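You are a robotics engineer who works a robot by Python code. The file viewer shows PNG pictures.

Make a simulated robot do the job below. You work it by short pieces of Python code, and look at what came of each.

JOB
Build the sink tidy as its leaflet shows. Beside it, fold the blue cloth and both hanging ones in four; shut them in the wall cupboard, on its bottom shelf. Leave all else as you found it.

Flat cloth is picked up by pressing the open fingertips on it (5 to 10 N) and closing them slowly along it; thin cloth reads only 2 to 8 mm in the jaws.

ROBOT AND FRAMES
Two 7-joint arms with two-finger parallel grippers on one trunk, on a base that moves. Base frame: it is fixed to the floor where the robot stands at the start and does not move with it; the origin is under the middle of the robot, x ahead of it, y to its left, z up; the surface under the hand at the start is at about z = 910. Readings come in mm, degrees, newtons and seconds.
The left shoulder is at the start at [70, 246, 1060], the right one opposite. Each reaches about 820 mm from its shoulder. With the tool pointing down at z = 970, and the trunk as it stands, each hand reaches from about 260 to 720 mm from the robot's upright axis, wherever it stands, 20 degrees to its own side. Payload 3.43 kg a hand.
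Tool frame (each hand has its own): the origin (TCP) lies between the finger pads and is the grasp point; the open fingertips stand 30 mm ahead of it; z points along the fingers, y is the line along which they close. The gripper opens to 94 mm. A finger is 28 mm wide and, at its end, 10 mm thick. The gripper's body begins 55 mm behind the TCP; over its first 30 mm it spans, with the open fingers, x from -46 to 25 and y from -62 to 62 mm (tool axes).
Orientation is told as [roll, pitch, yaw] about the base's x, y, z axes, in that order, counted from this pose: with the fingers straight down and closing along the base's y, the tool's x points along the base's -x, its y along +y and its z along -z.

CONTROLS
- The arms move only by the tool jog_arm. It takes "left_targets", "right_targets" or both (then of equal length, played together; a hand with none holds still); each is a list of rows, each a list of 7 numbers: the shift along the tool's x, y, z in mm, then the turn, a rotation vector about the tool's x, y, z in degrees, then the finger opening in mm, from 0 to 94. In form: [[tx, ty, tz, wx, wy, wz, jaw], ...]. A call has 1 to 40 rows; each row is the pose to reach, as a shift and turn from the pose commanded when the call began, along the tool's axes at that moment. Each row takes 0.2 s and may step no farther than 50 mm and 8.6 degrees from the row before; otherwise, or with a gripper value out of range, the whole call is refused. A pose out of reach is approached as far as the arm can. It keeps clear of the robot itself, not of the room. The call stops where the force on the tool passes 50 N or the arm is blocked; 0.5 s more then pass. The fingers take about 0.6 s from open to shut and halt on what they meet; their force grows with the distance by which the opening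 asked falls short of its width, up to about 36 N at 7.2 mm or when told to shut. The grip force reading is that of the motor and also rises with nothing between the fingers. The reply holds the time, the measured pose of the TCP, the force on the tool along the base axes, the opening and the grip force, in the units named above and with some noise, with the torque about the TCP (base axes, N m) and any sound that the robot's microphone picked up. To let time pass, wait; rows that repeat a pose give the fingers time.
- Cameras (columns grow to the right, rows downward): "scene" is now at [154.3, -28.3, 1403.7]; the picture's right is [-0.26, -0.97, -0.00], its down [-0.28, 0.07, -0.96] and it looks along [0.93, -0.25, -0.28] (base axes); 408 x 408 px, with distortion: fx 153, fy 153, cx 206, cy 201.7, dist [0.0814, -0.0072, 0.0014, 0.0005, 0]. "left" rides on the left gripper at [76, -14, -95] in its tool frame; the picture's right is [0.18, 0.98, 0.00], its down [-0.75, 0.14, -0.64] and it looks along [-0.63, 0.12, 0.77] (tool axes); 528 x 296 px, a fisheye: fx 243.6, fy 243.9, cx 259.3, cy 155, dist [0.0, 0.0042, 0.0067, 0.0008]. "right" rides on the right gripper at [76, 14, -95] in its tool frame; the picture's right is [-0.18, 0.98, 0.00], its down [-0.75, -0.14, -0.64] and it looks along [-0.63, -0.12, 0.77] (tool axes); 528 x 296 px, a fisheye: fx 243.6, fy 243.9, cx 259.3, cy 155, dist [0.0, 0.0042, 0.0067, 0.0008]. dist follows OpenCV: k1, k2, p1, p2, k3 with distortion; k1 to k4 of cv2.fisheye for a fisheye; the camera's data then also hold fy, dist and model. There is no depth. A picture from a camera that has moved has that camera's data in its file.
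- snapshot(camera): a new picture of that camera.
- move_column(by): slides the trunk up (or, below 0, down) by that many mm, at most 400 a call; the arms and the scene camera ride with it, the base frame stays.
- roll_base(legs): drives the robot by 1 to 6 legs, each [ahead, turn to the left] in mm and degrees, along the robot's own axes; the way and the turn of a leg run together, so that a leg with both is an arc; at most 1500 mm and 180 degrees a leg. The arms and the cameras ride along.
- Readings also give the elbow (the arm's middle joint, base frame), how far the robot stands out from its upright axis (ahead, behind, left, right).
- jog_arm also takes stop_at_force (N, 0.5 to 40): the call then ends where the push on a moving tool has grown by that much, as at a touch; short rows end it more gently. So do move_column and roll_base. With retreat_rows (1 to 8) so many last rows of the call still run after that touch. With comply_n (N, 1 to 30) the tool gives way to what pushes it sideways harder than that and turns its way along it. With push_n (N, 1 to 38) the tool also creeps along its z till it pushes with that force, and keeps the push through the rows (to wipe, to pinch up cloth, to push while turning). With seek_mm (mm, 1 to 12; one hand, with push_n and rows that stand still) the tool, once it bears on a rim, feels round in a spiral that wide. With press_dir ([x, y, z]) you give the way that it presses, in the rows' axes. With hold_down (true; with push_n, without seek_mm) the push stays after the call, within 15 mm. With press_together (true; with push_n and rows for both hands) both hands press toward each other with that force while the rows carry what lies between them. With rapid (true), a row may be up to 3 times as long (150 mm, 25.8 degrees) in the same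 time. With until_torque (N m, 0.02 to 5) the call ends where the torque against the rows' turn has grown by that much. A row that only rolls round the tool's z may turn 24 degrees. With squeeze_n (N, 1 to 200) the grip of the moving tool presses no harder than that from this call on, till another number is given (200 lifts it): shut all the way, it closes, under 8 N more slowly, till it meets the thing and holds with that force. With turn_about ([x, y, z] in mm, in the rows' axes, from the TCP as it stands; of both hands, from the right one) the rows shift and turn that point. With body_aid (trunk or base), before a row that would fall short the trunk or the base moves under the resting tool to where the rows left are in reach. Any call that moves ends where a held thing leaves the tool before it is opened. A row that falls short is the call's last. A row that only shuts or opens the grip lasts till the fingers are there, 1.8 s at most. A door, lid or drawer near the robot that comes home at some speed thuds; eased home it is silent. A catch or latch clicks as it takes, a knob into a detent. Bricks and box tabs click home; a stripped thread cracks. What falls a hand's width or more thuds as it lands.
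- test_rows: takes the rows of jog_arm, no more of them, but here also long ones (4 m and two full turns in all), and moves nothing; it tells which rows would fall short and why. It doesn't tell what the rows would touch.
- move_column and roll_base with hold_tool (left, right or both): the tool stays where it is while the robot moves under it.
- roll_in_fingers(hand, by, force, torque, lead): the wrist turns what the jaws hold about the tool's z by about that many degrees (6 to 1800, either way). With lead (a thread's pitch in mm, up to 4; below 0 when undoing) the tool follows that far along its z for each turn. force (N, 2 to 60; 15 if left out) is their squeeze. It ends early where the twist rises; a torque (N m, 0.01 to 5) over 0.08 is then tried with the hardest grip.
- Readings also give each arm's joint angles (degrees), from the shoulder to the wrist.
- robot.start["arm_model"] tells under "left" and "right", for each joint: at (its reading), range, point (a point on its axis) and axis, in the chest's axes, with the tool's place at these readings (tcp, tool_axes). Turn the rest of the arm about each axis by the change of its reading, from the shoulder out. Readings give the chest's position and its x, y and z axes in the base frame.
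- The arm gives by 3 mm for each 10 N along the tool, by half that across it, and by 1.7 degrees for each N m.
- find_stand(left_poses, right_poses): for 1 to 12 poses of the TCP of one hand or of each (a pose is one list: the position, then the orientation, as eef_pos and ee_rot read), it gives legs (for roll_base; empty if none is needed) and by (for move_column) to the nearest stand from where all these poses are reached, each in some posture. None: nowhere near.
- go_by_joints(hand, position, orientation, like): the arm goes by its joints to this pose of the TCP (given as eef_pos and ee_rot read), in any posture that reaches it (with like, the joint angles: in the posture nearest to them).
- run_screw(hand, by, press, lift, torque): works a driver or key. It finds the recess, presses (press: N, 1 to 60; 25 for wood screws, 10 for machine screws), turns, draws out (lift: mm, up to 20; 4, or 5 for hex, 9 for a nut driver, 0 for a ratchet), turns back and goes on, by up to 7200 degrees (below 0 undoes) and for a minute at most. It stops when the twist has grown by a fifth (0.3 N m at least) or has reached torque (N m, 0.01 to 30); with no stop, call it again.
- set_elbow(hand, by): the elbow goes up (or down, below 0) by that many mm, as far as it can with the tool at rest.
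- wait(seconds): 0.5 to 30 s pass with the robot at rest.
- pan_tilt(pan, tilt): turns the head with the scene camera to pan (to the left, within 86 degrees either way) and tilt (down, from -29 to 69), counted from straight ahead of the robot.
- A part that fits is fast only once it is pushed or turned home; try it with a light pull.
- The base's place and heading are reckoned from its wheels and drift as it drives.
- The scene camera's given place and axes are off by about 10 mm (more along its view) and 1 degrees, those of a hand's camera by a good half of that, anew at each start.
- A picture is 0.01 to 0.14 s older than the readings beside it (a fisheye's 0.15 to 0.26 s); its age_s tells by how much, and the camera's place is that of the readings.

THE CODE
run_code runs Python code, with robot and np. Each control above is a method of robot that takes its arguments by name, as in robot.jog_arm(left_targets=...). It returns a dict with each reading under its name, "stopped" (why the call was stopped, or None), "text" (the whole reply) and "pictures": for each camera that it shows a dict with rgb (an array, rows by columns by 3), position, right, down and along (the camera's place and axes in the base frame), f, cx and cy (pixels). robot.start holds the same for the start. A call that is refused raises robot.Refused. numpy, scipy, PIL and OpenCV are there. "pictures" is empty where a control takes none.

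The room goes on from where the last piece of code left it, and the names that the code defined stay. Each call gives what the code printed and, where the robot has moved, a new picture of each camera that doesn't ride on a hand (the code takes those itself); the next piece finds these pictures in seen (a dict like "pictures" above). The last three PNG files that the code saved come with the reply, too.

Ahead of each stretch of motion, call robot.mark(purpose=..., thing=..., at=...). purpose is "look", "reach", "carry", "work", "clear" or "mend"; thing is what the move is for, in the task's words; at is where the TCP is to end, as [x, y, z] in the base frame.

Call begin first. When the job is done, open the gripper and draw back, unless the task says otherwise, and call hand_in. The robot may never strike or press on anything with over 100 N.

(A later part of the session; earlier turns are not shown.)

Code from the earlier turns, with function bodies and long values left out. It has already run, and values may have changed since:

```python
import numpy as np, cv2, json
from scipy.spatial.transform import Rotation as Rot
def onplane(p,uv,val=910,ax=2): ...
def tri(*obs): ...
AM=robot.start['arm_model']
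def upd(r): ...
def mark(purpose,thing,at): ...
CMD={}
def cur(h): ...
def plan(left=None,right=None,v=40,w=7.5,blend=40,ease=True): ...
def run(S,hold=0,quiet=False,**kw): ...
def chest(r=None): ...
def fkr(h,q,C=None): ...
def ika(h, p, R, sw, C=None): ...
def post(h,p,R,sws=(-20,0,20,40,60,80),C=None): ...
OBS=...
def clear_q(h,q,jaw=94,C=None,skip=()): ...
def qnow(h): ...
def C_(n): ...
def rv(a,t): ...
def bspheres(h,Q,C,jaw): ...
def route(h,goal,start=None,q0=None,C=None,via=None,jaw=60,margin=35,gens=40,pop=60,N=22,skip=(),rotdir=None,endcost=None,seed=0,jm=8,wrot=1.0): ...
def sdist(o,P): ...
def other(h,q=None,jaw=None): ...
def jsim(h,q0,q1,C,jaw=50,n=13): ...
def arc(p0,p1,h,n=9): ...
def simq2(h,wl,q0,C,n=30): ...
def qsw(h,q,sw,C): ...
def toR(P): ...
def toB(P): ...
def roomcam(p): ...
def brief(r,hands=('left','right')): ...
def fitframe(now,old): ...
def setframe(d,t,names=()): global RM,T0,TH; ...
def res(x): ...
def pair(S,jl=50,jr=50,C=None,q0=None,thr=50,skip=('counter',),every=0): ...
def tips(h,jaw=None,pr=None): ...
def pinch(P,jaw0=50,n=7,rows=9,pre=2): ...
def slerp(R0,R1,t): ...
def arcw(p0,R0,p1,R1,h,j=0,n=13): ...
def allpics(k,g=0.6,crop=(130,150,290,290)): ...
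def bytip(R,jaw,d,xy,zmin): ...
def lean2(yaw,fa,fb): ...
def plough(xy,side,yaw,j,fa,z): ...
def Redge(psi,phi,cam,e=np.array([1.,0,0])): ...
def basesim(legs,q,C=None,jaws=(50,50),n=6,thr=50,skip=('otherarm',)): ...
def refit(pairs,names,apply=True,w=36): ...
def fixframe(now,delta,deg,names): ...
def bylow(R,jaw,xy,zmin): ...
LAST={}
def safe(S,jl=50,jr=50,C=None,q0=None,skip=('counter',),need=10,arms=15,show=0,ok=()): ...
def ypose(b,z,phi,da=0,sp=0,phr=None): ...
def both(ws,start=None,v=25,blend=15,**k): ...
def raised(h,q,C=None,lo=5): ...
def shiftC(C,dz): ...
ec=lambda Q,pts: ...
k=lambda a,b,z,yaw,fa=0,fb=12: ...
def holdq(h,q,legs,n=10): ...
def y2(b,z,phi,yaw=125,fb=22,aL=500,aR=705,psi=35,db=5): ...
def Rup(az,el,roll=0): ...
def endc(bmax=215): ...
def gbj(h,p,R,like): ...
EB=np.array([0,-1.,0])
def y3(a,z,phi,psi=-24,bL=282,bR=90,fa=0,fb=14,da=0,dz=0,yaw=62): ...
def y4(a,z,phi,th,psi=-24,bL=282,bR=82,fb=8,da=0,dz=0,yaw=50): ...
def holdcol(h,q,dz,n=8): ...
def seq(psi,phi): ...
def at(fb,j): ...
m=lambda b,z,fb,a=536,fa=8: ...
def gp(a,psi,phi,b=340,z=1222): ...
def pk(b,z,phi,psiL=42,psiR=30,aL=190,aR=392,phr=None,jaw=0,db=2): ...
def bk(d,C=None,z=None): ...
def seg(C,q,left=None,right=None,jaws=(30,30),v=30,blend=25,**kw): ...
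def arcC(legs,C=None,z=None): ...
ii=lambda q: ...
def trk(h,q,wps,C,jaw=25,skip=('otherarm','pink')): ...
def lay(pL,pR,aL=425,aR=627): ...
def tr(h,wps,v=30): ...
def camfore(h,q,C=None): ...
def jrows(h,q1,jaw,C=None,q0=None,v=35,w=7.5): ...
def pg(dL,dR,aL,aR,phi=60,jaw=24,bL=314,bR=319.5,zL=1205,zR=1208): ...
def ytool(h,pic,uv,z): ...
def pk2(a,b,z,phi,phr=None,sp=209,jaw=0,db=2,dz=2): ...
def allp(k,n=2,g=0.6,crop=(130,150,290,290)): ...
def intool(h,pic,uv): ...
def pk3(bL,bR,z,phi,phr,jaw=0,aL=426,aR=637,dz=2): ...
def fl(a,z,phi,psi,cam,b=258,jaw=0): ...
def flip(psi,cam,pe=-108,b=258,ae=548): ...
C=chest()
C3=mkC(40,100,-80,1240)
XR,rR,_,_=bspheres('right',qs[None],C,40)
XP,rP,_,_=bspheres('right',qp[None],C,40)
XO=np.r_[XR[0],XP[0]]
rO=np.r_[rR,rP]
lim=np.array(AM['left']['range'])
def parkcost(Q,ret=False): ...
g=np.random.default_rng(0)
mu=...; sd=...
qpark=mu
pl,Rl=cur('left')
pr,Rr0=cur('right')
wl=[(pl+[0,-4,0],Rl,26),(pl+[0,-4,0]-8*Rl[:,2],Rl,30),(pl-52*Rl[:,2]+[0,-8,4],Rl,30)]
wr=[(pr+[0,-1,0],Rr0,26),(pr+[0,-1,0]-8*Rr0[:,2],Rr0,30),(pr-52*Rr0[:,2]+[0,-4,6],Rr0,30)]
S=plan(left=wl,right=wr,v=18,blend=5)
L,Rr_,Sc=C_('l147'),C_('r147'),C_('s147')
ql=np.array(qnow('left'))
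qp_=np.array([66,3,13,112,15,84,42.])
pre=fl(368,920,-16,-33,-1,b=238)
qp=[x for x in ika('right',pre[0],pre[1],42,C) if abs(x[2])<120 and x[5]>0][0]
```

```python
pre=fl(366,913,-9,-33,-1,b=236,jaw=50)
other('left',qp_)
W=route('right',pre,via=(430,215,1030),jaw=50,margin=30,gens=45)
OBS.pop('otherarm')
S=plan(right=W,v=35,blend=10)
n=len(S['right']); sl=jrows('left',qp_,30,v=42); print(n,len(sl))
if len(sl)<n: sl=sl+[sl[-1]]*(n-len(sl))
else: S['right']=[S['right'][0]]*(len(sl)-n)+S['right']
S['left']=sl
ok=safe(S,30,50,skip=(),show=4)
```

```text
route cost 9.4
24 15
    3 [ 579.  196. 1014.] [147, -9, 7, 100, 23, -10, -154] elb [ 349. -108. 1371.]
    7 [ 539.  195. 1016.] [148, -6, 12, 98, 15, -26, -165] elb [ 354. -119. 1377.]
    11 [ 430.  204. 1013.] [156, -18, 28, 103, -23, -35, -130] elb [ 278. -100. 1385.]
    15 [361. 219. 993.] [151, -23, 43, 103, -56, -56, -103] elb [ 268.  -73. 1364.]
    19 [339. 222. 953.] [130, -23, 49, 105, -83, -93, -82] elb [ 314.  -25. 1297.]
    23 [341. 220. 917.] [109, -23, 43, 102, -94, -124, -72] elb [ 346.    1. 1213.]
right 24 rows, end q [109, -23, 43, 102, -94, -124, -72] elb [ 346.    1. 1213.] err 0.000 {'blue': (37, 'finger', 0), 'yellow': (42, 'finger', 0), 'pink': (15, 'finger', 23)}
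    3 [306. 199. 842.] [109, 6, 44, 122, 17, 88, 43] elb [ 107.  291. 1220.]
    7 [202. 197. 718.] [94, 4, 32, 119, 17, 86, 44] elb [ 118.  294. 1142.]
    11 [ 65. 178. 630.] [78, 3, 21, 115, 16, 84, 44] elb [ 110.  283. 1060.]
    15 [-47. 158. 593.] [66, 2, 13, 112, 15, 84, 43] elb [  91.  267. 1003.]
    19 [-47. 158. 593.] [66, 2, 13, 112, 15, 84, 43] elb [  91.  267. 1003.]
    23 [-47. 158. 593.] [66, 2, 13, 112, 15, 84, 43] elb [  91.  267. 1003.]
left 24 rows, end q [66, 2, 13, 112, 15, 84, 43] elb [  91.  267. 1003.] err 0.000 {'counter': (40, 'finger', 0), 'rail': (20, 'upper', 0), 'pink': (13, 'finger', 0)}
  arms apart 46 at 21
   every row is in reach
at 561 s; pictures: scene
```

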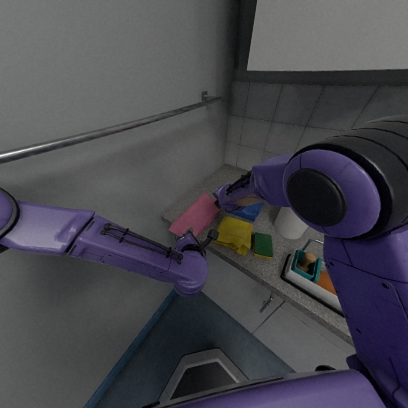

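```python
def jpath(h,qs,jaws,C=None,v=35,w=7.5):
    """rows along a smooth joint-space spline through qs"""
    from scipy.interpolate import CubicSpline
    C=C or chest(); qs=np.array(qs,float); u=np.r_[0,np.cumsum(np.linalg.norm(np.diff(qs,axis=0),axis=1))]; u/=u[-1]
    sp=CubicSpline(u,qs,bc_type='natural'); ts=np.linspace(0,1,300); PR=[fkr(h,sp(t),C)[:2] for t in ts]
    d=np.r_[0,np.cumsum([max(np.linalg.norm(b[0]-a[0])/v,np.degrees(np.linalg.norm(Rot.from_matrix(b[1]@a[1].T).as_rotvec()))/w) for a,b in zip(PR,PR[1:])])]
    n=int(np.ceil(d[-1])); out=[]
    for i in range(1,n+1):
        j=min(299,np.searchsorted(d,d[-1]*i/n-1e-9)); out.append(PR[j]+(jaws[0]+(jaws[1]-jaws[0])*min(1,1.5*i/n),))
    return out
pre=fl(366,913,-9,-33,-1,b=238,jaw=50)
qp=[x for x in ika('right',pre[0],pre[1],42,C) if abs(x[2])<120 and x[5]>0][0]; q0=np.array(qnow('right')); print(ii(qp))
qm=(q0+qp)/2+np.array([14,0,0,0,0,8,0]); qm2=q0*0.2+qp*0.8+np.array([11,0,2,2,0,3,0])
sr=jpath('right',[q0,qm,qm2,qp],(30,50)); sr[-1]=pre
n=len(sr); sl=jrows('left',qp_,30,v=42); sl=sl+[sl[-1]]*(n-len(sl))
S={'left':sl,'right':sr}
ok=safe(S,30,50,skip=(),show=3); print(ok)
```

```text
[107, -21, 44, 102, -4, 126, 18]
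    2 [326. 195. 877.] [112, 7, 47, 123, 17, 89, 43] elb [ 102.  289. 1239.]
    5 [258. 201. 776.] [101, 5, 38, 121, 17, 87, 44] elb [ 115.  294. 1182.]
    8 [170. 194. 693.] [90, 4, 30, 118, 17, 85, 44] elb [ 118.  292. 1121.]
    11 [ 65. 178. 630.] [78, 3, 21, 115, 16, 84, 44] elb [ 110.  283. 1060.]
    14 [-47. 158. 593.] [66, 2, 13, 112, 15, 84, 43] elb [  91.  267. 1003.]
    17 [-47. 158. 593.] [66, 2, 13, 112, 15, 84, 43] elb [  91.  267. 1003.]
    20 [-47. 158. 593.] [66, 2, 13, 112, 15, 84, 43] elb [  91.  267. 1003.]
    23 [-47. 158. 593.] [66, 2, 13, 112, 15, 84, 43] elb [  91.  267. 1003.]
    26 [-47. 158. 593.] [66, 2, 13, 112, 15, 84, 43] elb [  91.  267. 1003.]
    29 [-47. 158. 593.] [66, 2, 13, 112, 15, 84, 43] elb [  91.  267. 1003.]
left 31 rows, end q [66, 2, 13, 112, 15, 84, 43] elb [  91.  267. 1003.] err 0.000 {'counter': (40, 'finger', 0), 'rail': (20, 'upper', 0), 'pink': (13, 'finger', 0)}
    2 [ 589.  218. 1037.] [146, -11, 12, 104, 33, 26, -139] elb [ 341.  -97. 1367.]
    5 [ 580.  242. 1064.] [144, -6, 19, 104, 26, 44, -127] elb [ 364. -104. 1362.]
    8 [ 562.  259. 1085.] [141, -4, 25, 103, 17, 59, -113] elb [ 379. -104. 1353.]
    11 [ 539.  271. 1095.] [137, -3, 30, 103, 9, 72, -98] elb [ 389.  -97. 1341.]
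    14 [ 508.  278. 1093.] [133, -3, 35, 103, 2, 85, -82] elb [ 397.  -86. 1325.]
    17 [ 473.  280. 1078.] [128, -3, 40, 104, -5, 95, -67] elb [ 402.  -73. 1305.]
    20 [ 437.  278. 1053.] [122, -5, 44, 104, -11, 106, -51] elb [ 407.  -58. 1280.]
    23 [ 403.  269. 1019.] [115, -6, 47, 104, -17, 115, -36] elb [ 409.  -43. 1249.]
    26 [376. 253. 978.] [107, -8, 49, 103, -22, 125, -21] elb [ 409.  -29. 1212.]
    29 [350. 231. 932.] [99, -10, 51, 102, -26, 135, -6] elb [ 404.  -19. 1172.]
right 31 rows, end q [96, -11, 51, 102, -27, 139, -1] elb [ 402.  -17. 1159.] err 0.000 {'counter': (31, 'finger', 27), 'pink': (-4, 'finger', 27)}
  arms apart 46 at 30
   every row is in reach
False
at 561 s; pictures: scene
```

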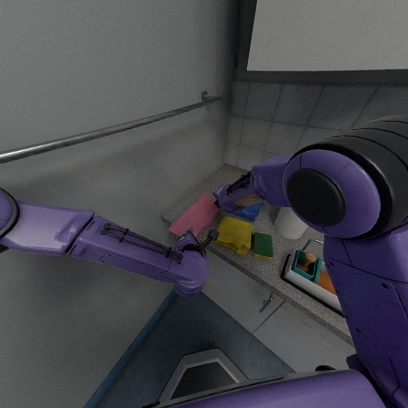

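```python
pre=fl(366,912,-12,-33,-1,b=238,jaw=50)
sr2=[]
for i,(p,R,j) in enumerate(sr):
    t=(i+1)/len(sr); s=np.clip((t-0.5)/0.5,0,1)
    bump=np.sin(np.pi*s**1.5); dz=-30*np.sin(np.pi*t)**2
    R2=slerp(np.eye(3),pre[1]@sr[-1][1].T,s)@R
    sr2.append((p+np.array([-32,-14,0])*bump+[0,0,dz]+(pre[0]-sr[-1][0])*s,R2,j))
S={'left':sl,'right':sr2}
ok=safe(S,30,50,skip=()); print(ok)
c=trk('right',LAST['right'],[fl(409,908,-12,-33,-1)]+flip(-33,-1,-105),C,jaw=12,skip=('otherarm','counter','pink')); print(ii(c[0]),c[1])
```

```text
left 31 rows, end q [66, 2, 13, 112, 15, 84, 43] elb [  91.  267. 1003.] err 0.000 {'counter': (40, 'finger', 0), 'rail': (20, 'upper', 0), 'pink': (13, 'finger', 0)}
right 31 rows, end q [94, -8, 54, 103, -28, 137, -2] elb [ 414.  -24. 1152.] err 0.000 {'counter': (35, 'cam', 16), 'yellow': (27, 'cam', 14), 'pink': (6, 'cam', 17)}
  arms apart 43 at 28
   every row is in reach
False
[64, 27, 129, 75, 52, 91, -33] err 0.000 mg (17, 2) eb -29 {'trail': (-14, 'fore'), 'brush': (-43, 'upper'), 'tidy': (-6, 'upper')}
at 561 s; pictures: scene
```

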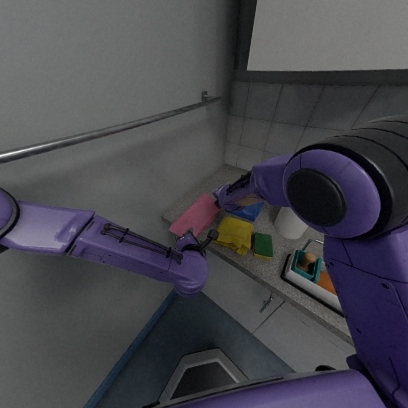

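```python
sr3=[]
for i,(p,R,j) in enumerate(sr[:23]):
    t=(i+1)/23
    sr3.append((p+np.array([-48,-24,0])*t**2.5,R,j))
S={'left':sl[:23],'right':sr3}
ok=safe(S,30,50,skip=()); print(ok, np.round(sr3[-1][0]))
qp=[x for x in ika('right',pre[0],pre[1],41,C) if abs(x[2])<120 and x[5]>0][0]; print(ii(qp))
other('left',qp_); jsim('right',LAST['right'],qp,C,50); OBS.pop('otherarm')
```

```text
left 23 rows, end q [66, 2, 13, 112, 15, 84, 43] elb [  91.  267. 1003.] err 0.000 {'counter': (40, 'finger', 0), 'rail': (20, 'upper', 0), 'pink': (13, 'finger', 0)}
right 23 rows, end q [121, -12, 48, 110, -12, 121, -42] elb [ 377.  -36. 1275.] err 0.000 {'pink': (38, 'cam', 17)}
  arms apart 69 at 0
   every row is in reach
True [ 366.  248. 1031.]
[109, -20, 45, 103, 0, 122, 22]
    [ 365.  248. 1031.] z [0.74, 0.67, 0.06] elb [ 377.  -37. 1275.]
    [ 363.  246. 1011.] z [0.75, 0.66, 0.02] elb [ 374.  -30. 1265.]
    [361. 242. 991.] z [0.77, 0.64, -0.02] elb [ 371.  -24. 1255.]
    [357. 238. 972.] z [0.79, 0.62, -0.06] elb [ 368.  -18. 1245.]
    [353. 233. 953.] z [0.8, 0.59, -0.1] elb [ 364.  -12. 1234.]
    [347. 228. 935.] z [0.81, 0.57, -0.14] elb [ 360.   -7. 1224.]
    [341. 222. 917.] z [0.82, 0.54, -0.17] elb [ 356.   -3. 1213.]
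  clear: {'counter': (39, 'finger', 8), 'pink': (0, 'finger', 7), 'otherarm': (51, 'wrist', 12)}
at 561 s; pictures: scene
```

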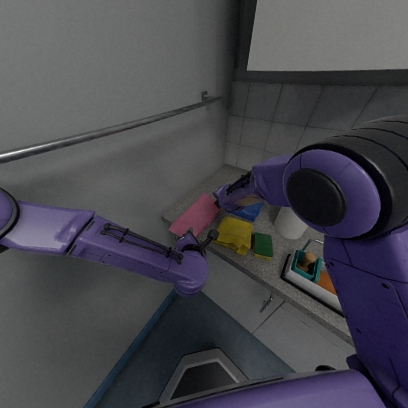

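```python
W=sr3[1::3]+[(np.array([340,228,968.]),slerp(sr3[-1][1],pre[1],0.6),50),pre]
SR=plan(right=W,v=35,blend=25)['right']; n=len(SR)
S={'left':(sl+[sl[-1]]*20)[:n],'right':SR}
ok=safe(S,30,50,skip=()); print(ok)
if ok:
    mark('reach','pink cloth',pre[0]); r=run(S)
    allp(148,4,crop=(130,150,290,290))
```

```text
left 33 rows, end q [66, 2, 13, 112, 15, 84, 43] elb [  91.  267. 1003.] err 0.000 {'counter': (40, 'finger', 0), 'rail': (20, 'upper', 0), 'pink': (13, 'finger', 0)}
right 33 rows, end q [95, -9, 53, 103, -26, 136, 0] elb [ 411.  -22. 1156.] err 0.000 {'blue': (41, 'finger', 0), 'pink': (12, 'finger', 28)}
  arms apart 42 at 28
   every row is in reach
True
t 568.4 stopped: None
  left p [-46.5 156.7 592.8] rpy [-17.2 -26.6 145.5] F [-1.4  0.6 -0.1] T [-0.06, -0.14, -0.1] gap 30.0 gf 0.0 elb [  88.  268. 1003.] q [ 66.   3.  13. 112.  15.  84.  42.]
  right p [341.  221.2 917.5] rpy [ 79.7   6.5 -57.7] F [-1.6 -0.2  3.2] T [-0.18, 0.28, -0.13] gap 50.5 gf 0.1 elb [ 413.  -24. 1153.] q [ 94.  -8.  54. 102. -28. 137.  -1.]
  base [  34.1 -140.5] hd 43.9 chest z 1148.8
at 568 s; pictures: scene, a.png, b.png, c.png
```

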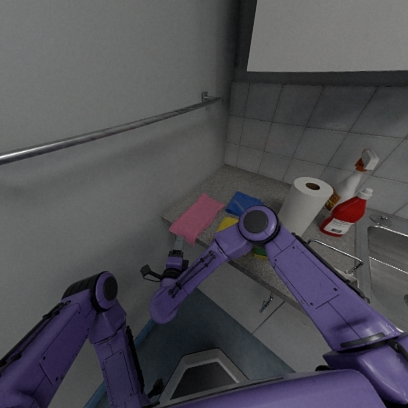

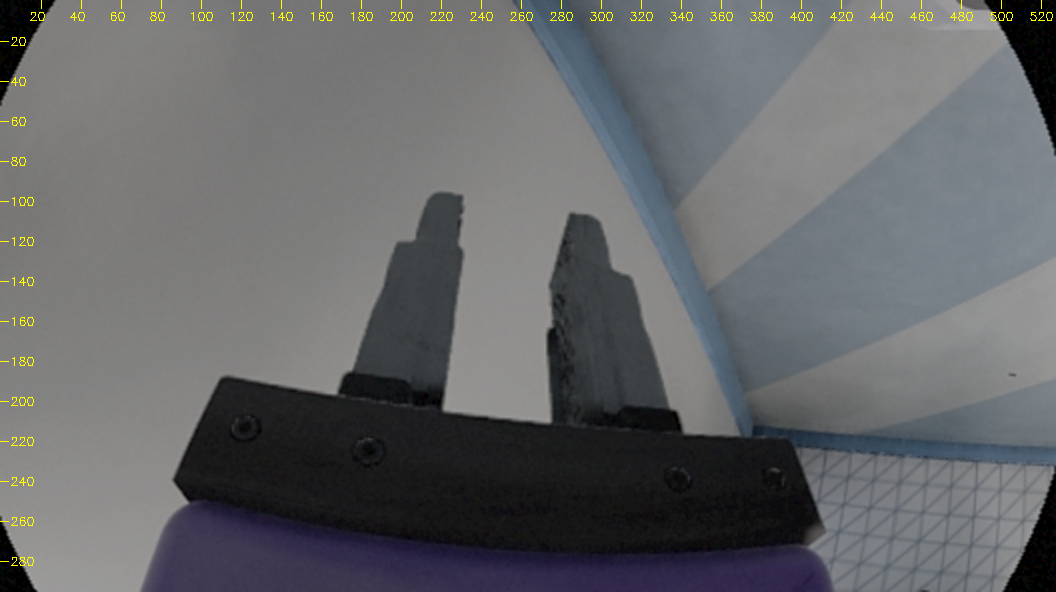

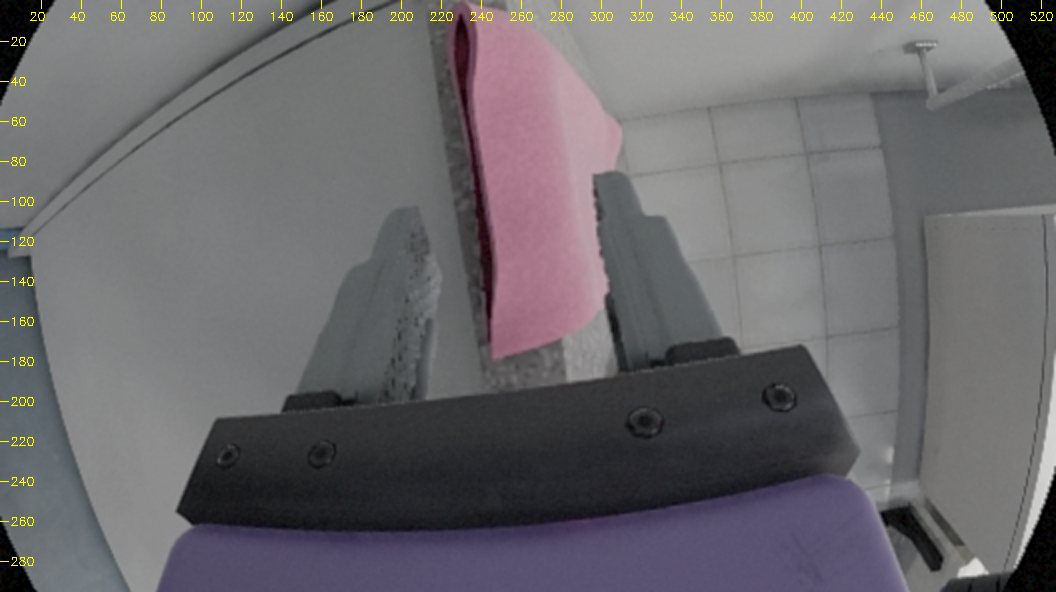

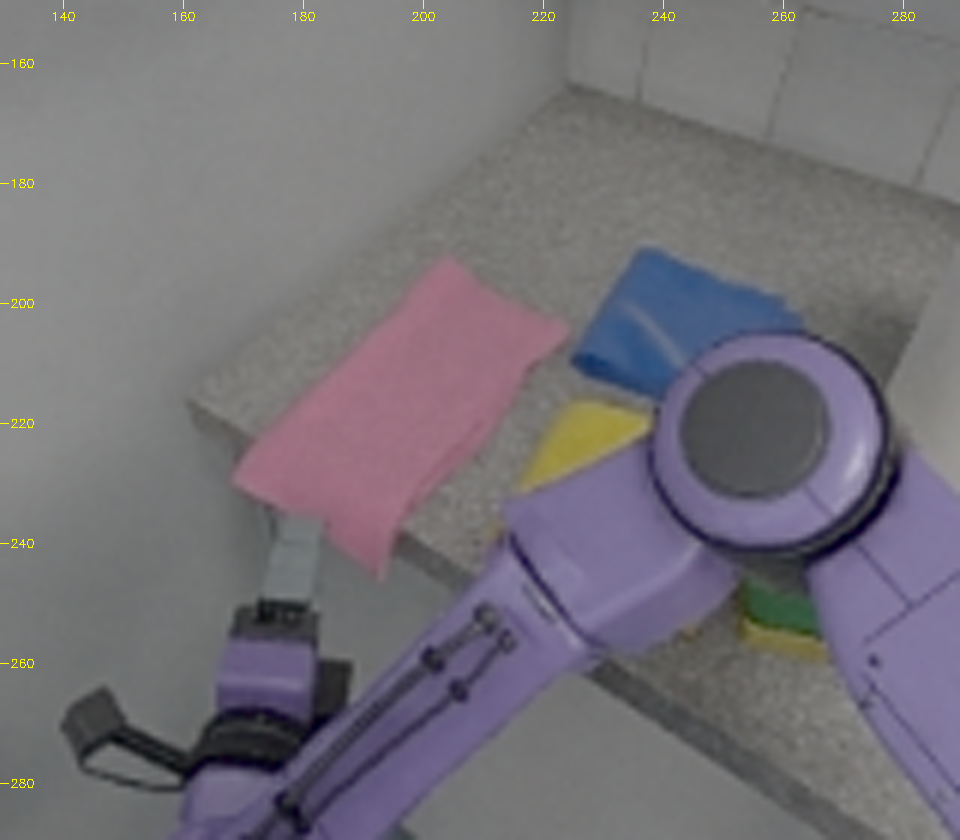

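```python
R4,S4=C_('r148'),C_('s148')
print(tri((R4,(246,178)),(S4,(193,245.5)),(C_('l147'),(314,136))))
print(tri((R4,(229,2)),(S4,(168.5,230))))
print([np.round(onplane(R4,uv,392,0)[0]).tolist() for uv in [(226,30),(236,30),(234,80),(240,130),(246,130),(244,170)]])
print('counter edge',[np.round(onplane(R4,uv,910)[0]).tolist() for uv in [(282,172),(282,185)]],[np.round(onplane(R4,uv,422,0)[0]).tolist() for uv in [(282,172),(243,190),(214,10),(228,110)]])
```

```text
(array([394. , 195.2, 887.5]), [[1.9, -4.8], [0.5, 0.2], [1.3, 2.4]])
(array([388.1, 331. , 896.8]), [[0.4, -3.3], [0.6, 0.2]])
[[392.0, 307.0, 889.0], [392.0, 304.0, 897.0], [392.0, 265.0, 889.0], [392.0, 228.0, 888.0], [392.0, 227.0, 892.0], [392.0, 198.0, 886.0]]
counter edge [[409.0, 191.0, 910.0], [403.0, 182.0, 910.0]] [[422.0, 188.0, 907.0], [422.0, 175.0, 869.0], [422.0, 346.0, 867.0], [422.0, 247.0, 867.0]]
at 568 s; pictures: none, as the robot has not moved
```

```python
F=lambda a,z,j,b=254,ph=-12: fl(a,z,ph,-33,-1,b=b,jaw=j)
S=plan(right=[F(385,901,56,b=246),F(409,901,56)],v=16,blend=8)
S['right']+= [F(409,904,42),F(409,909,24),F(409,912,0),F(409,912,0)]
if safe(S,30,56,skip=(),ok=('pink','counter')):
    mark('reach','pink cloth',F(409,912,0)[0]); r=run(S)
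    allp(149,4,crop=(130,150,290,290))
```

```text
right 9 rows, end q [92, -2, 55, 100, -28, 128, 0] elb [ 439.  -43. 1143.] err 0.000 {'counter': (8, 'finger', 7), 'pink': (-15, 'finger', 8)}
  arms apart 53 at 0
   every row is in reach
t 570.6 stopped: None
  right p [383.3 237.7 918.1] rpy [ 80.3   6.3 -57.2] F [-3.3  0.6  5.2] T [-0.18, 0.18, -0.19] gap 8.3 gf 9.1 elb [ 437.  -41. 1146.] q [ 93.  -2.  54. 100. -28. 128.   1.]
  base [  34.1 -140.5] hd 44.0 chest z 1148.7
at 571 s; pictures: scene, a.png, b.png, c.png
```

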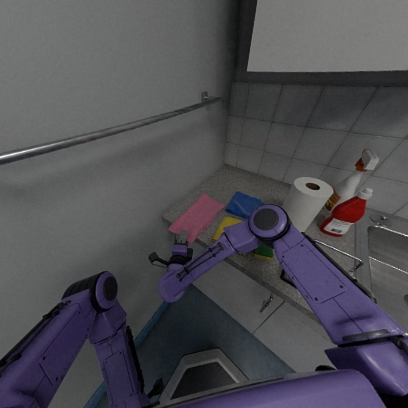

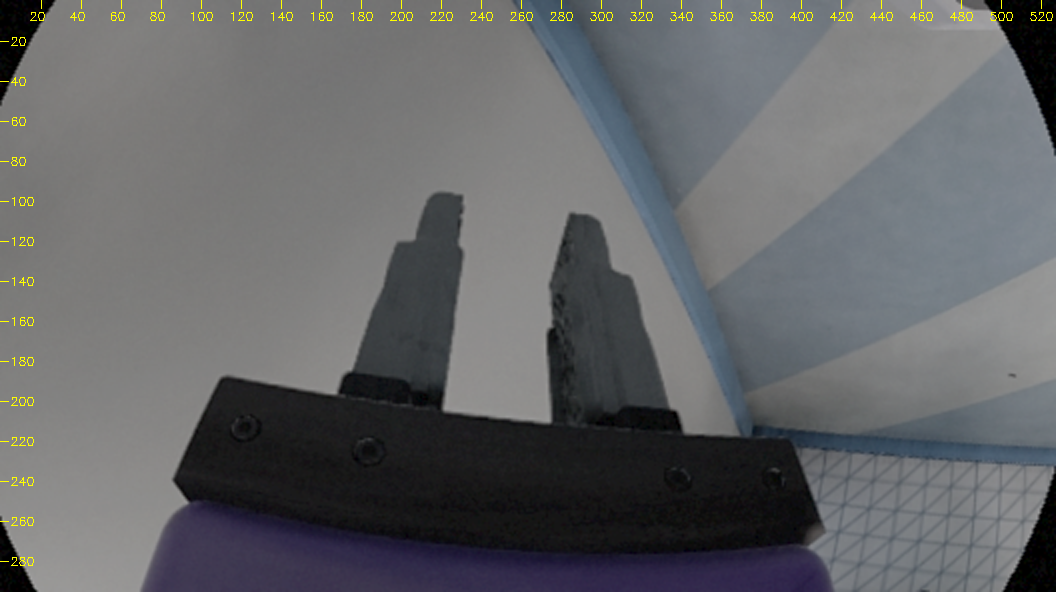

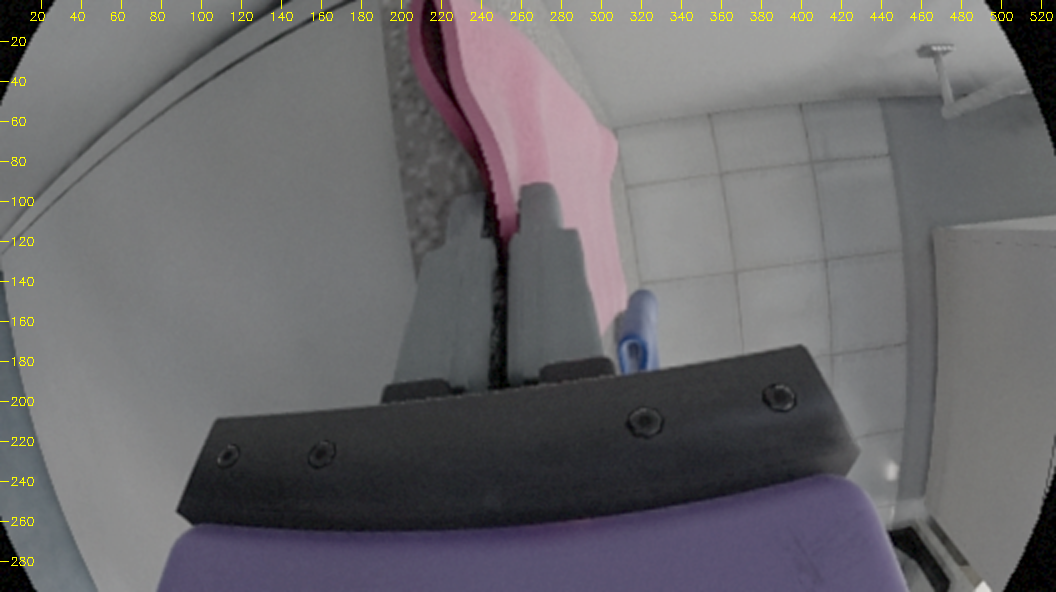

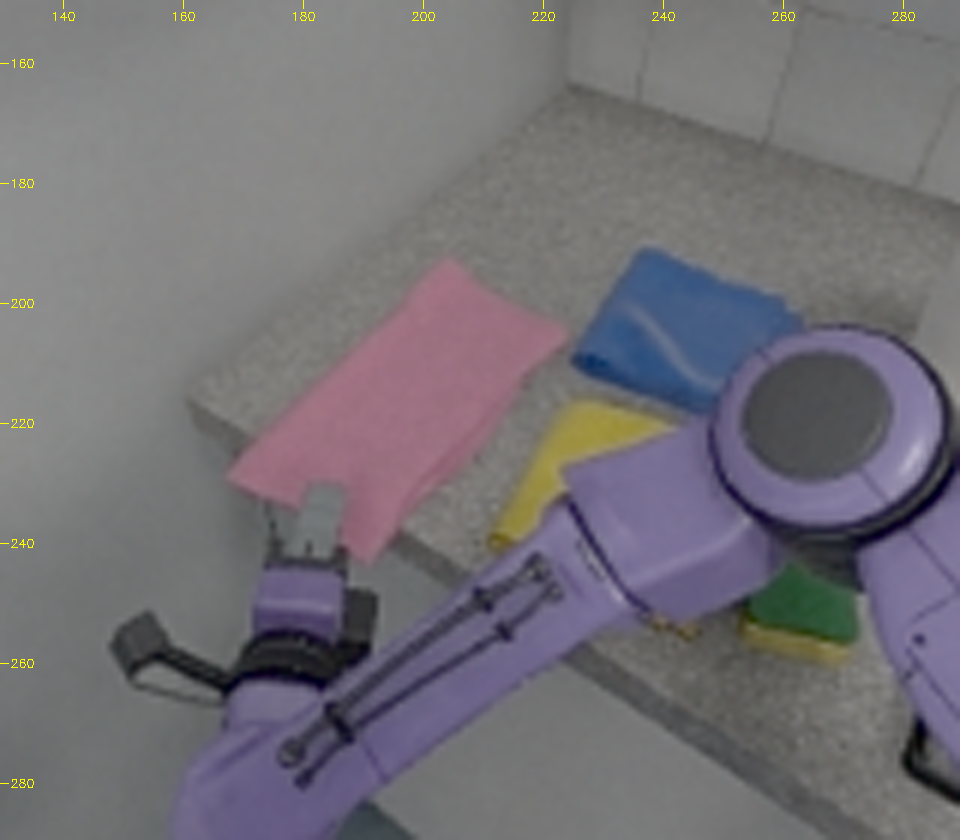

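```python
P,R=cur('right'); C=chest()
fw=[F(395,962,0,ph=-30),F(390,1015,0,ph=-55),F(432,1020,0,ph=-78),F(503,995,0,b=258,ph=-95),F(556,950,0,b=262,ph=-106)]
for sw in (26,30,35):
    x=[x for x in ika('right',P,R,sw,C) if abs(x[2])<120 and x[5]>0]
    if not x: print(sw,'-'); continue
    x=x[0]; c1=trk('right',x,fw[:3],C,jaw=9,skip=('otherarm','counter','pink')); c=trk('right',c1[0],fw[3:],C,jaw=9,skip=('otherarm','counter','pink'))
    print(sw,ii(x),np.round(fkr('right',x,C)[2][3]),'mid',ii(c1[0]),np.round(fkr('right',c1[0],C)[2][3]),c1[1],'end',ii(c[0]),np.round(fkr('right',c[0],C)[2][3]),c[1],{k_:round(v[0]) for k_,v in clear_q('right',c[0],9,C,('counter','pink')).items() if v[0]<70})
c1=trk('right',qnow('right'),fw[:3],C,jaw=9,skip=('otherarm','counter','pink')); print('as is',ii(c1[0]),np.round(fkr('right',c1[0],C)[2][3]),c1[1],{k_:round(v[0]) for k_,v in clear_q('right',c1[0],9,C,('counter','pink')).items() if v[0]<70})
post('right',fw[2][0],fw[2][1],sws=(0,15,30,45))
```

```text
26 -
30 [114, -22, 38, 100, 10, 108, 33] [ 346.   -4. 1233.] mid [107, 30, 80, 105, 57, 73, 11] [ 520. -176. 1222.] err 0.000 mg (4, 2) eb -13  end [88, 33, 90, 72, 91, 68, -28] [ 532. -185. 1139.] err 0.000 mg (41, 4) eb -182  {'roll': 28, 'trail': 42, 'brush': 52, 'blue': 44, 'yellow': 50}
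35 [111, -19, 40, 100, 5, 112, 28] [ 362.   -8. 1223.] mid [103, 31, 85, 105, 52, 77, 9] [ 524. -175. 1204.] err 0.000 mg (7, 2) eb -16  end [85, 33, 95, 72, 86, 70, -28] [ 532. -185. 1128.] err 0.000 mg (41, 4) eb -182  {'roll': 29, 'trail': 31, 'brush': 41, 'blue': 44, 'yellow': 50}
as is [76, 27, 113, 105, 26, 101, -9] [ 518. -159. 1095.] err 0.000 mg (23, 2) eb -49 {'trail': (8, 'upper'), 'brush': (7, 'upper')} {'roll': 70, 'tidy': 44, 'trail': 8, 'brush': 7}
  sw 0 elb [ 304. -123. 1397.] [157, -11, 24, 105, 8, -17, 158]
  sw 15 elb [ 360. -142. 1389.] [151, 0, 32, 105, -38, -21, -163] | [151, 0, 32, 105, 132, 21, 6]
  sw 30 elb [ 412. -157. 1367.] [143, 10, 41, 105, -60, -32, -144] | [143, 10, 41, 105, 104, 32, 20]
  sw 45 elb [ 458. -169. 1331.] [134, 19, 51, 105, -71, -44, -135] | [134, 19, 51, 105, 86, 44, 22]
at 571 s; pictures: none, as the robot has not moved
```

```python
mark('work','pink cloth',fw[2][0])
r=robot.set_elbow(hand='right',by=82); upd(r); CMD['right']=None; brief(r,('right',))
S=plan(right=fw[:3],v=20,blend=20)
if safe(S,30,9,skip=(),ok=('pink','counter'),need=20):
    r=run(S)
    allp(150,3,crop=(130,150,290,290))
```

```text
t 572.0 stopped: None
  right p [384.1 237.4 918. ] rpy [ 80.4   6.3 -57.2] F [-3.1  0.2  4.8] T [-0.13, 0.13, -0.16] gap 8.3 gf 9.4 elb [ 360.   -8. 1225.] q [112. -19.  40. 100.   6. 111.  29.]
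  base [  34.1 -140.5] hd 43.9 chest z 1147.8
right 11 rows, end q [103, 30, 84, 105, 53, 76, 9] elb [ 524. -175. 1206.] err 0.000 {'counter': (12, 'finger', 0), 'pink': (-19, 'finger', 0)}
  arms apart 78 at 0
   every row is in reach
t 574.6 stopped: None
  right p [ 428.5  237.6 1043.5] rpy [ 13.7  32.2 -82.5] F [-1.2 -0.6  0.8] T [-0.01, -0.1, -0.12] gap 7.8 gf 8.7 elb [ 525. -176. 1202.] q [102.  31.  85. 105.  53.  77.   9.]
  base [  34.1 -140.5] hd 43.9 chest z 1147.7
at 575 s; pictures: scene, a.png, b.png, c.png
```

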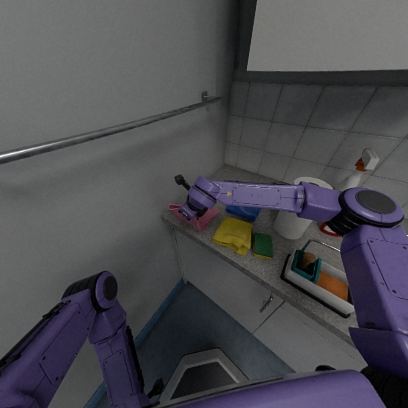

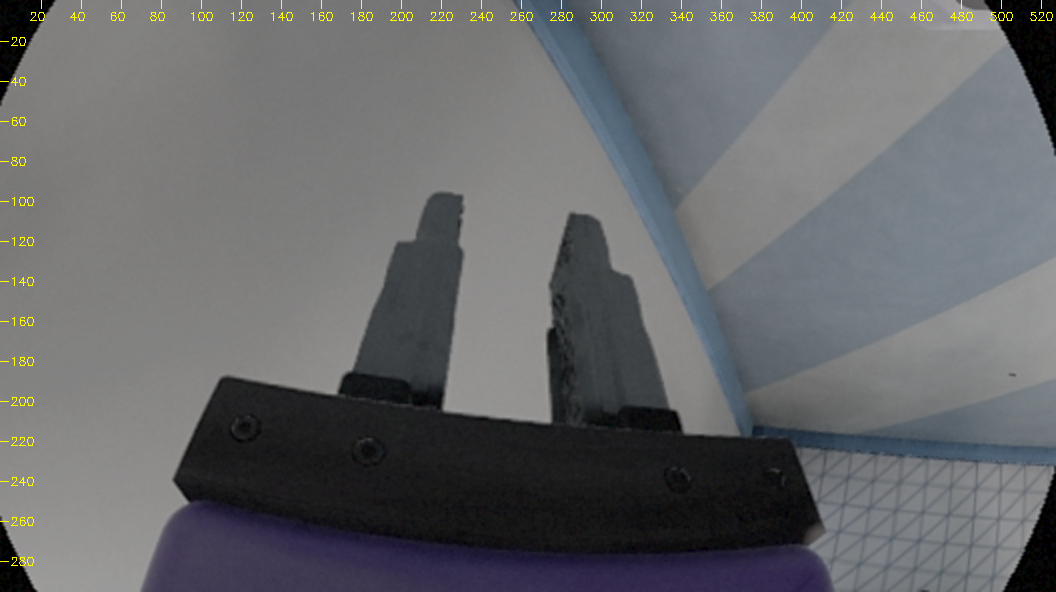

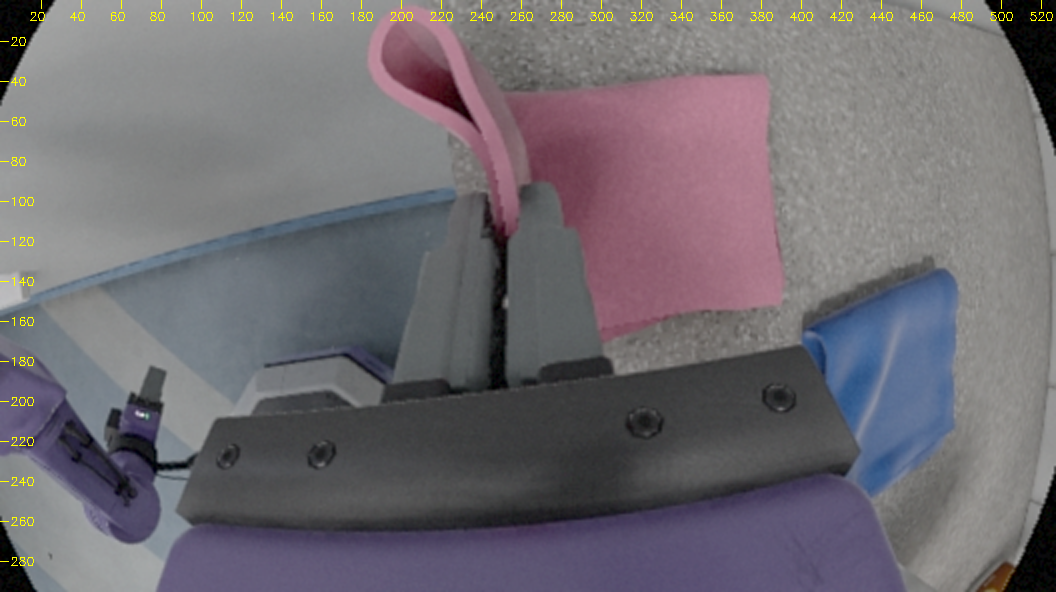

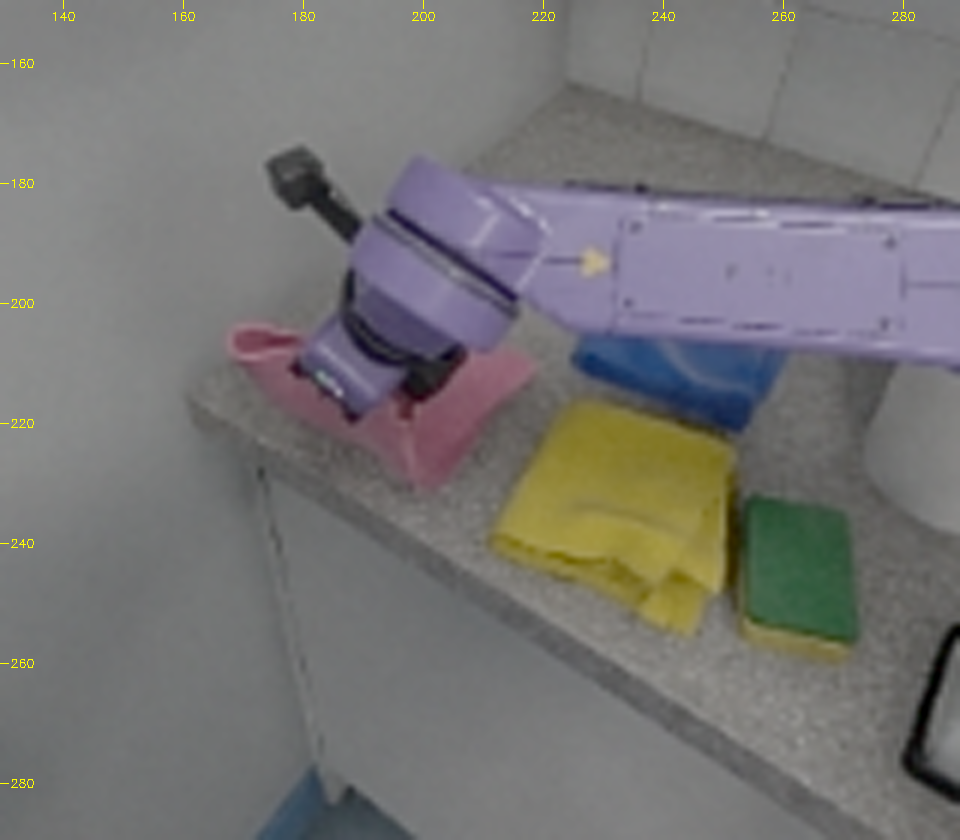

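```python
R5,S5=C_('r150'),C_('s150')
print([np.round(onplane(R5,uv,917)[0]).tolist() for uv in [(383,37),(385,95),(390,151),(340,156),(305,168),(300,42),(255,46)]])
print('fold end',tri((R5,(196,10)),(S5,(168,206))))
print('corner R',np.round(onplane(S5,(219,211),917)))
P,R=cur('right'); print(np.round(P+30*R[:,2]))
```

```text
[[614.0, 336.0, 917.0], [598.0, 262.0, 917.0], [595.0, 195.0, 917.0], [527.0, 201.0, 917.0], [485.0, 195.0, 917.0], [502.0, 330.0, 917.0], [453.0, 330.0, 917.0]]
fold end (array([ 406.1,  315.6, 1041. ]), [[-2.1, -3.5], [0.6, 0.3]])
corner R [[600. 198. 917.]]
[ 434.  254. 1019.]
at 575 s; pictures: none, as the robot has not moved
```

```python
def Fy(a,z,ph,yaw,b=254,j=0):
    R=rv(np.array([0,0,1.]),np.radians(yaw))@Redge(-33,ph,-1,EB); return (np.array([a,b,z])-30*R[:,2],R,j)
fw2=[Fy(510,998,-95,-3,b=256),Fy(568,950,-106,-5,b=258)]
S=plan(right=fw2,v=20,blend=25)
safe(S,30,9,skip=(),ok=('pink','counter'),need=20)
P,R=cur('right')
for sw in (45,60):
    x=[x for x in ika('right',P,R,sw,C) if abs(x[2])<120 and x[5]>0][0]; c=trk('right',x,fw2,C,jaw=9,skip=('otherarm','counter','pink'))
    print(sw,np.round(fkr('right',x,C)[2][3]),ii(c[0]),np.round(fkr('right',c[0],C)[2][3]),c[1],{k_:round(v[0]) for k_,v in clear_q('right',c[0],9,C,('counter','pink')).items() if v[0]<70})
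```

```text
right 10 rows, end q [84, 35, 95, 74, 84, 69, -22] elb [ 535. -193. 1126.] err 0.000 {'counter': (33, 'finger', 9), 'roll': (25, 'fore', 9), 'trail': (29, 'upper', 9), 'brush': (41, 'upper', 9), 'blue': (44, 'grip', 9), 'pink': (11, 'finger', 9)}
  arms apart 237 at 0
   every row is in reach
45 [ 459. -169. 1330.] [104, 32, 63, 74, 117, 52, -25] [ 527. -183. 1201.] err 0.000 mg (38, 1) eb -173  {'roll': 35, 'blue': 44, 'yellow': 49}
60 [ 495. -176. 1283.] [98, 34, 74, 74, 105, 57, -23] [ 532. -189. 1177.] err 0.000 mg (40, 4) eb -181  {'roll': 28, 'blue': 44, 'yellow': 49}
at 575 s; pictures: scene
```

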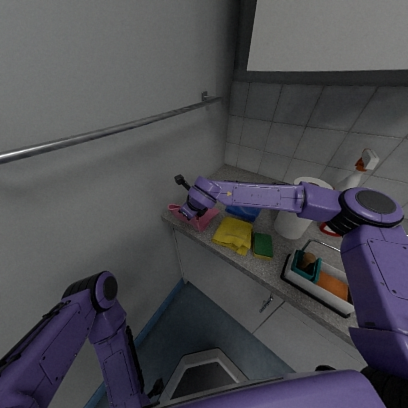

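```python
mark('work','pink cloth',fw2[-1][0]); r=run(S)
allp(151,3,crop=(130,150,290,290))
```

```text
t 577.1 stopped: None
  right p [572.7 241.  974.2] rpy [ -18.9   32.1 -105.4] F [-2.6 -1.  -0.2] T [0.11, -0.22, -0.19] gap 7.8 gf 7.8 elb [ 535. -195. 1126.] q [ 84.  35.  95.  74.  84.  68. -21.]
  base [  34.1 -140.5] hd 43.9 chest z 1147.7
at 577 s; pictures: scene, a.png, b.png, c.png
```

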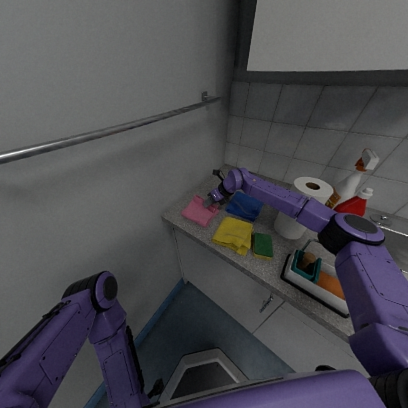

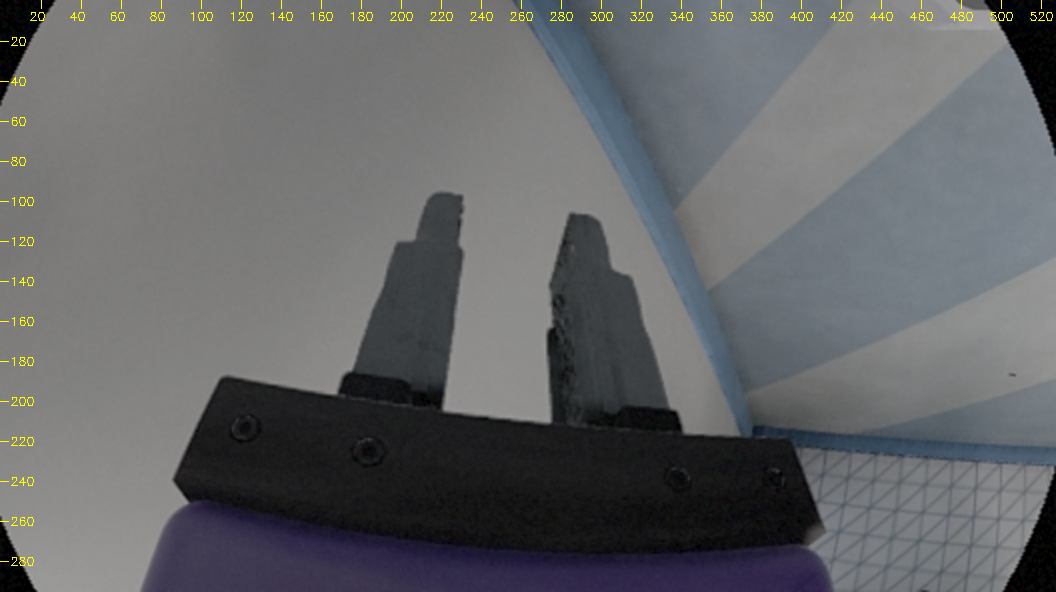

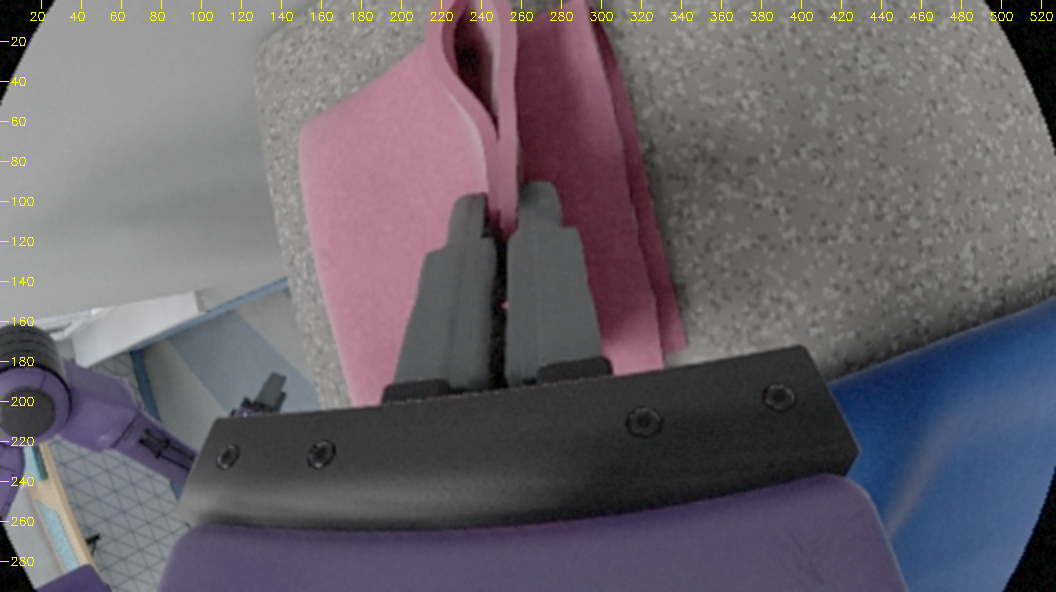

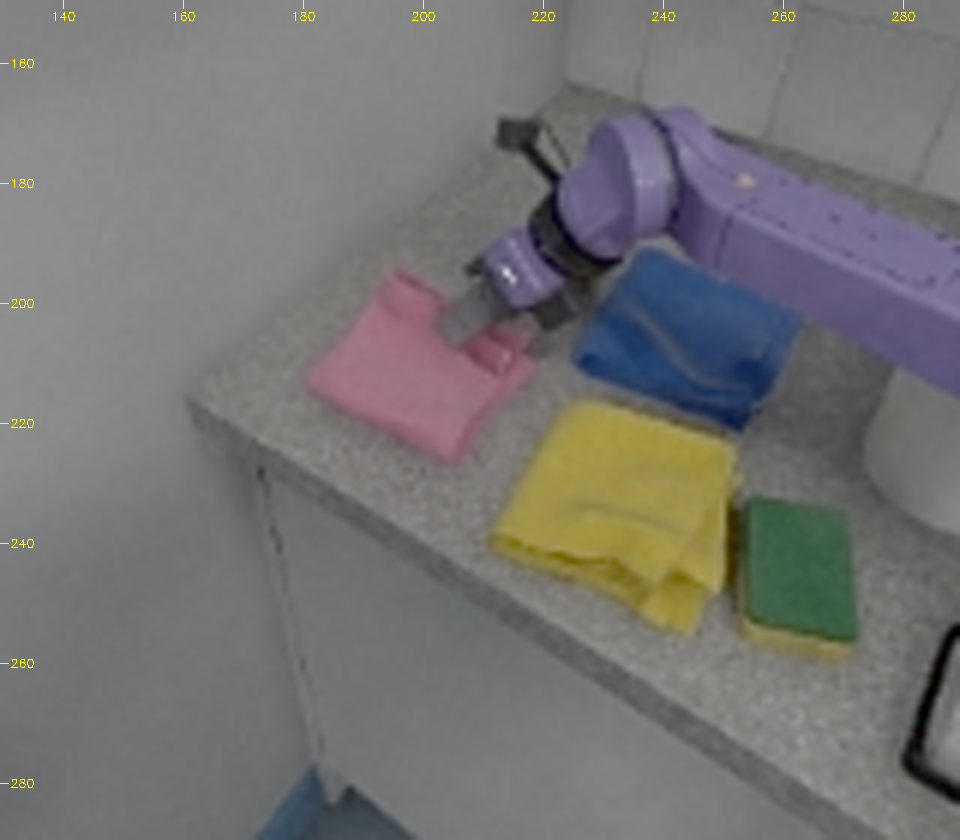

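```python
R5,S5=C_('r151'),C_('s151')
print('far L1',[np.round(onplane(R5,uv,913)[0]).tolist() for uv in [(300,12),(322,90),(343,174)]])
print('far L2',[np.round(onplane(R5,uv,917)[0]).tolist() for uv in [(292,2),(314,90),(331,180)]])
print('fold',[np.round(onplane(R5,uv,923)[0]).tolist() for uv in [(150,65),(157,130),(175,200)]],[np.round(onplane(S5,uv,922)[0]).tolist() for uv in [(180.5,213),(205,226.5)]])
P,R=cur('right'); print(np.round(P+30*R[:,2]))
print('held fold end',np.round(tri((R5,(238,-2)),(S5,(196,194.5)))[0]))
```

```text
far L1 [[605.0, 327.0, 913.0], [604.0, 265.0, 913.0], [606.0, 204.0, 913.0]]
far L2 [[603.0, 335.0, 917.0], [599.0, 266.0, 917.0], [597.0, 202.0, 917.0]]
fold [[464.0, 335.0, 923.0], [458.0, 273.0, 923.0], [458.0, 206.0, 923.0]] [[480.0, 341.0, 922.0], [481.0, 197.0, 922.0]]
[567. 258. 950.]
held fold end [581. 321. 975.]
at 577 s; pictures: none, as the robot has not moved
```

```python
P,R=cur('right')
R2=slerp(R,Fy(0,0,-92,-5)[1],1.0)
W=[(P+[6,0,0],R,22),(P+[10,0,5],R,40),(P+[18,-2,28],R,40),(P+[8,-12,85],R2,40)]
S=plan(right=W,v=16,blend=8)
if safe(S,30,40,skip=(),ok=('pink','counter'),need=14):
    mark('clear','pink cloth',W[-1][0]); r=run(S)
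    allp(152,3,crop=(130,150,290,290))
```

```text
right 8 rows, end q [97, 37, 91, 81, 74, 74, -17] elb [ 537. -206. 1180.] err 0.000 {'counter': (31, 'finger', 0), 'roll': (18, 'fore', 2), 'trail': (29, 'upper', 0), 'brush': (42, 'upper', 0), 'blue': (44, 'finger', 1), 'pink': (9, 'finger', 0)}
  arms apart 382 at 0
   every row is in reach
t 579.3 stopped: None
  right p [ 581.1  229.5 1059. ] rpy [ -2.4  32.6 -96.2] F [-1.3 -0.5  0.8] T [0.02, -0.09, -0.12] gap 39.9 gf 0.0 elb [ 536. -204. 1181.] q [ 98.  37.  90.  81.  74.  75. -18.]
  base [  34.1 -140.5] hd 43.9 chest z 1147.7
at 579 s; pictures: scene, a.png, b.png, c.png
```

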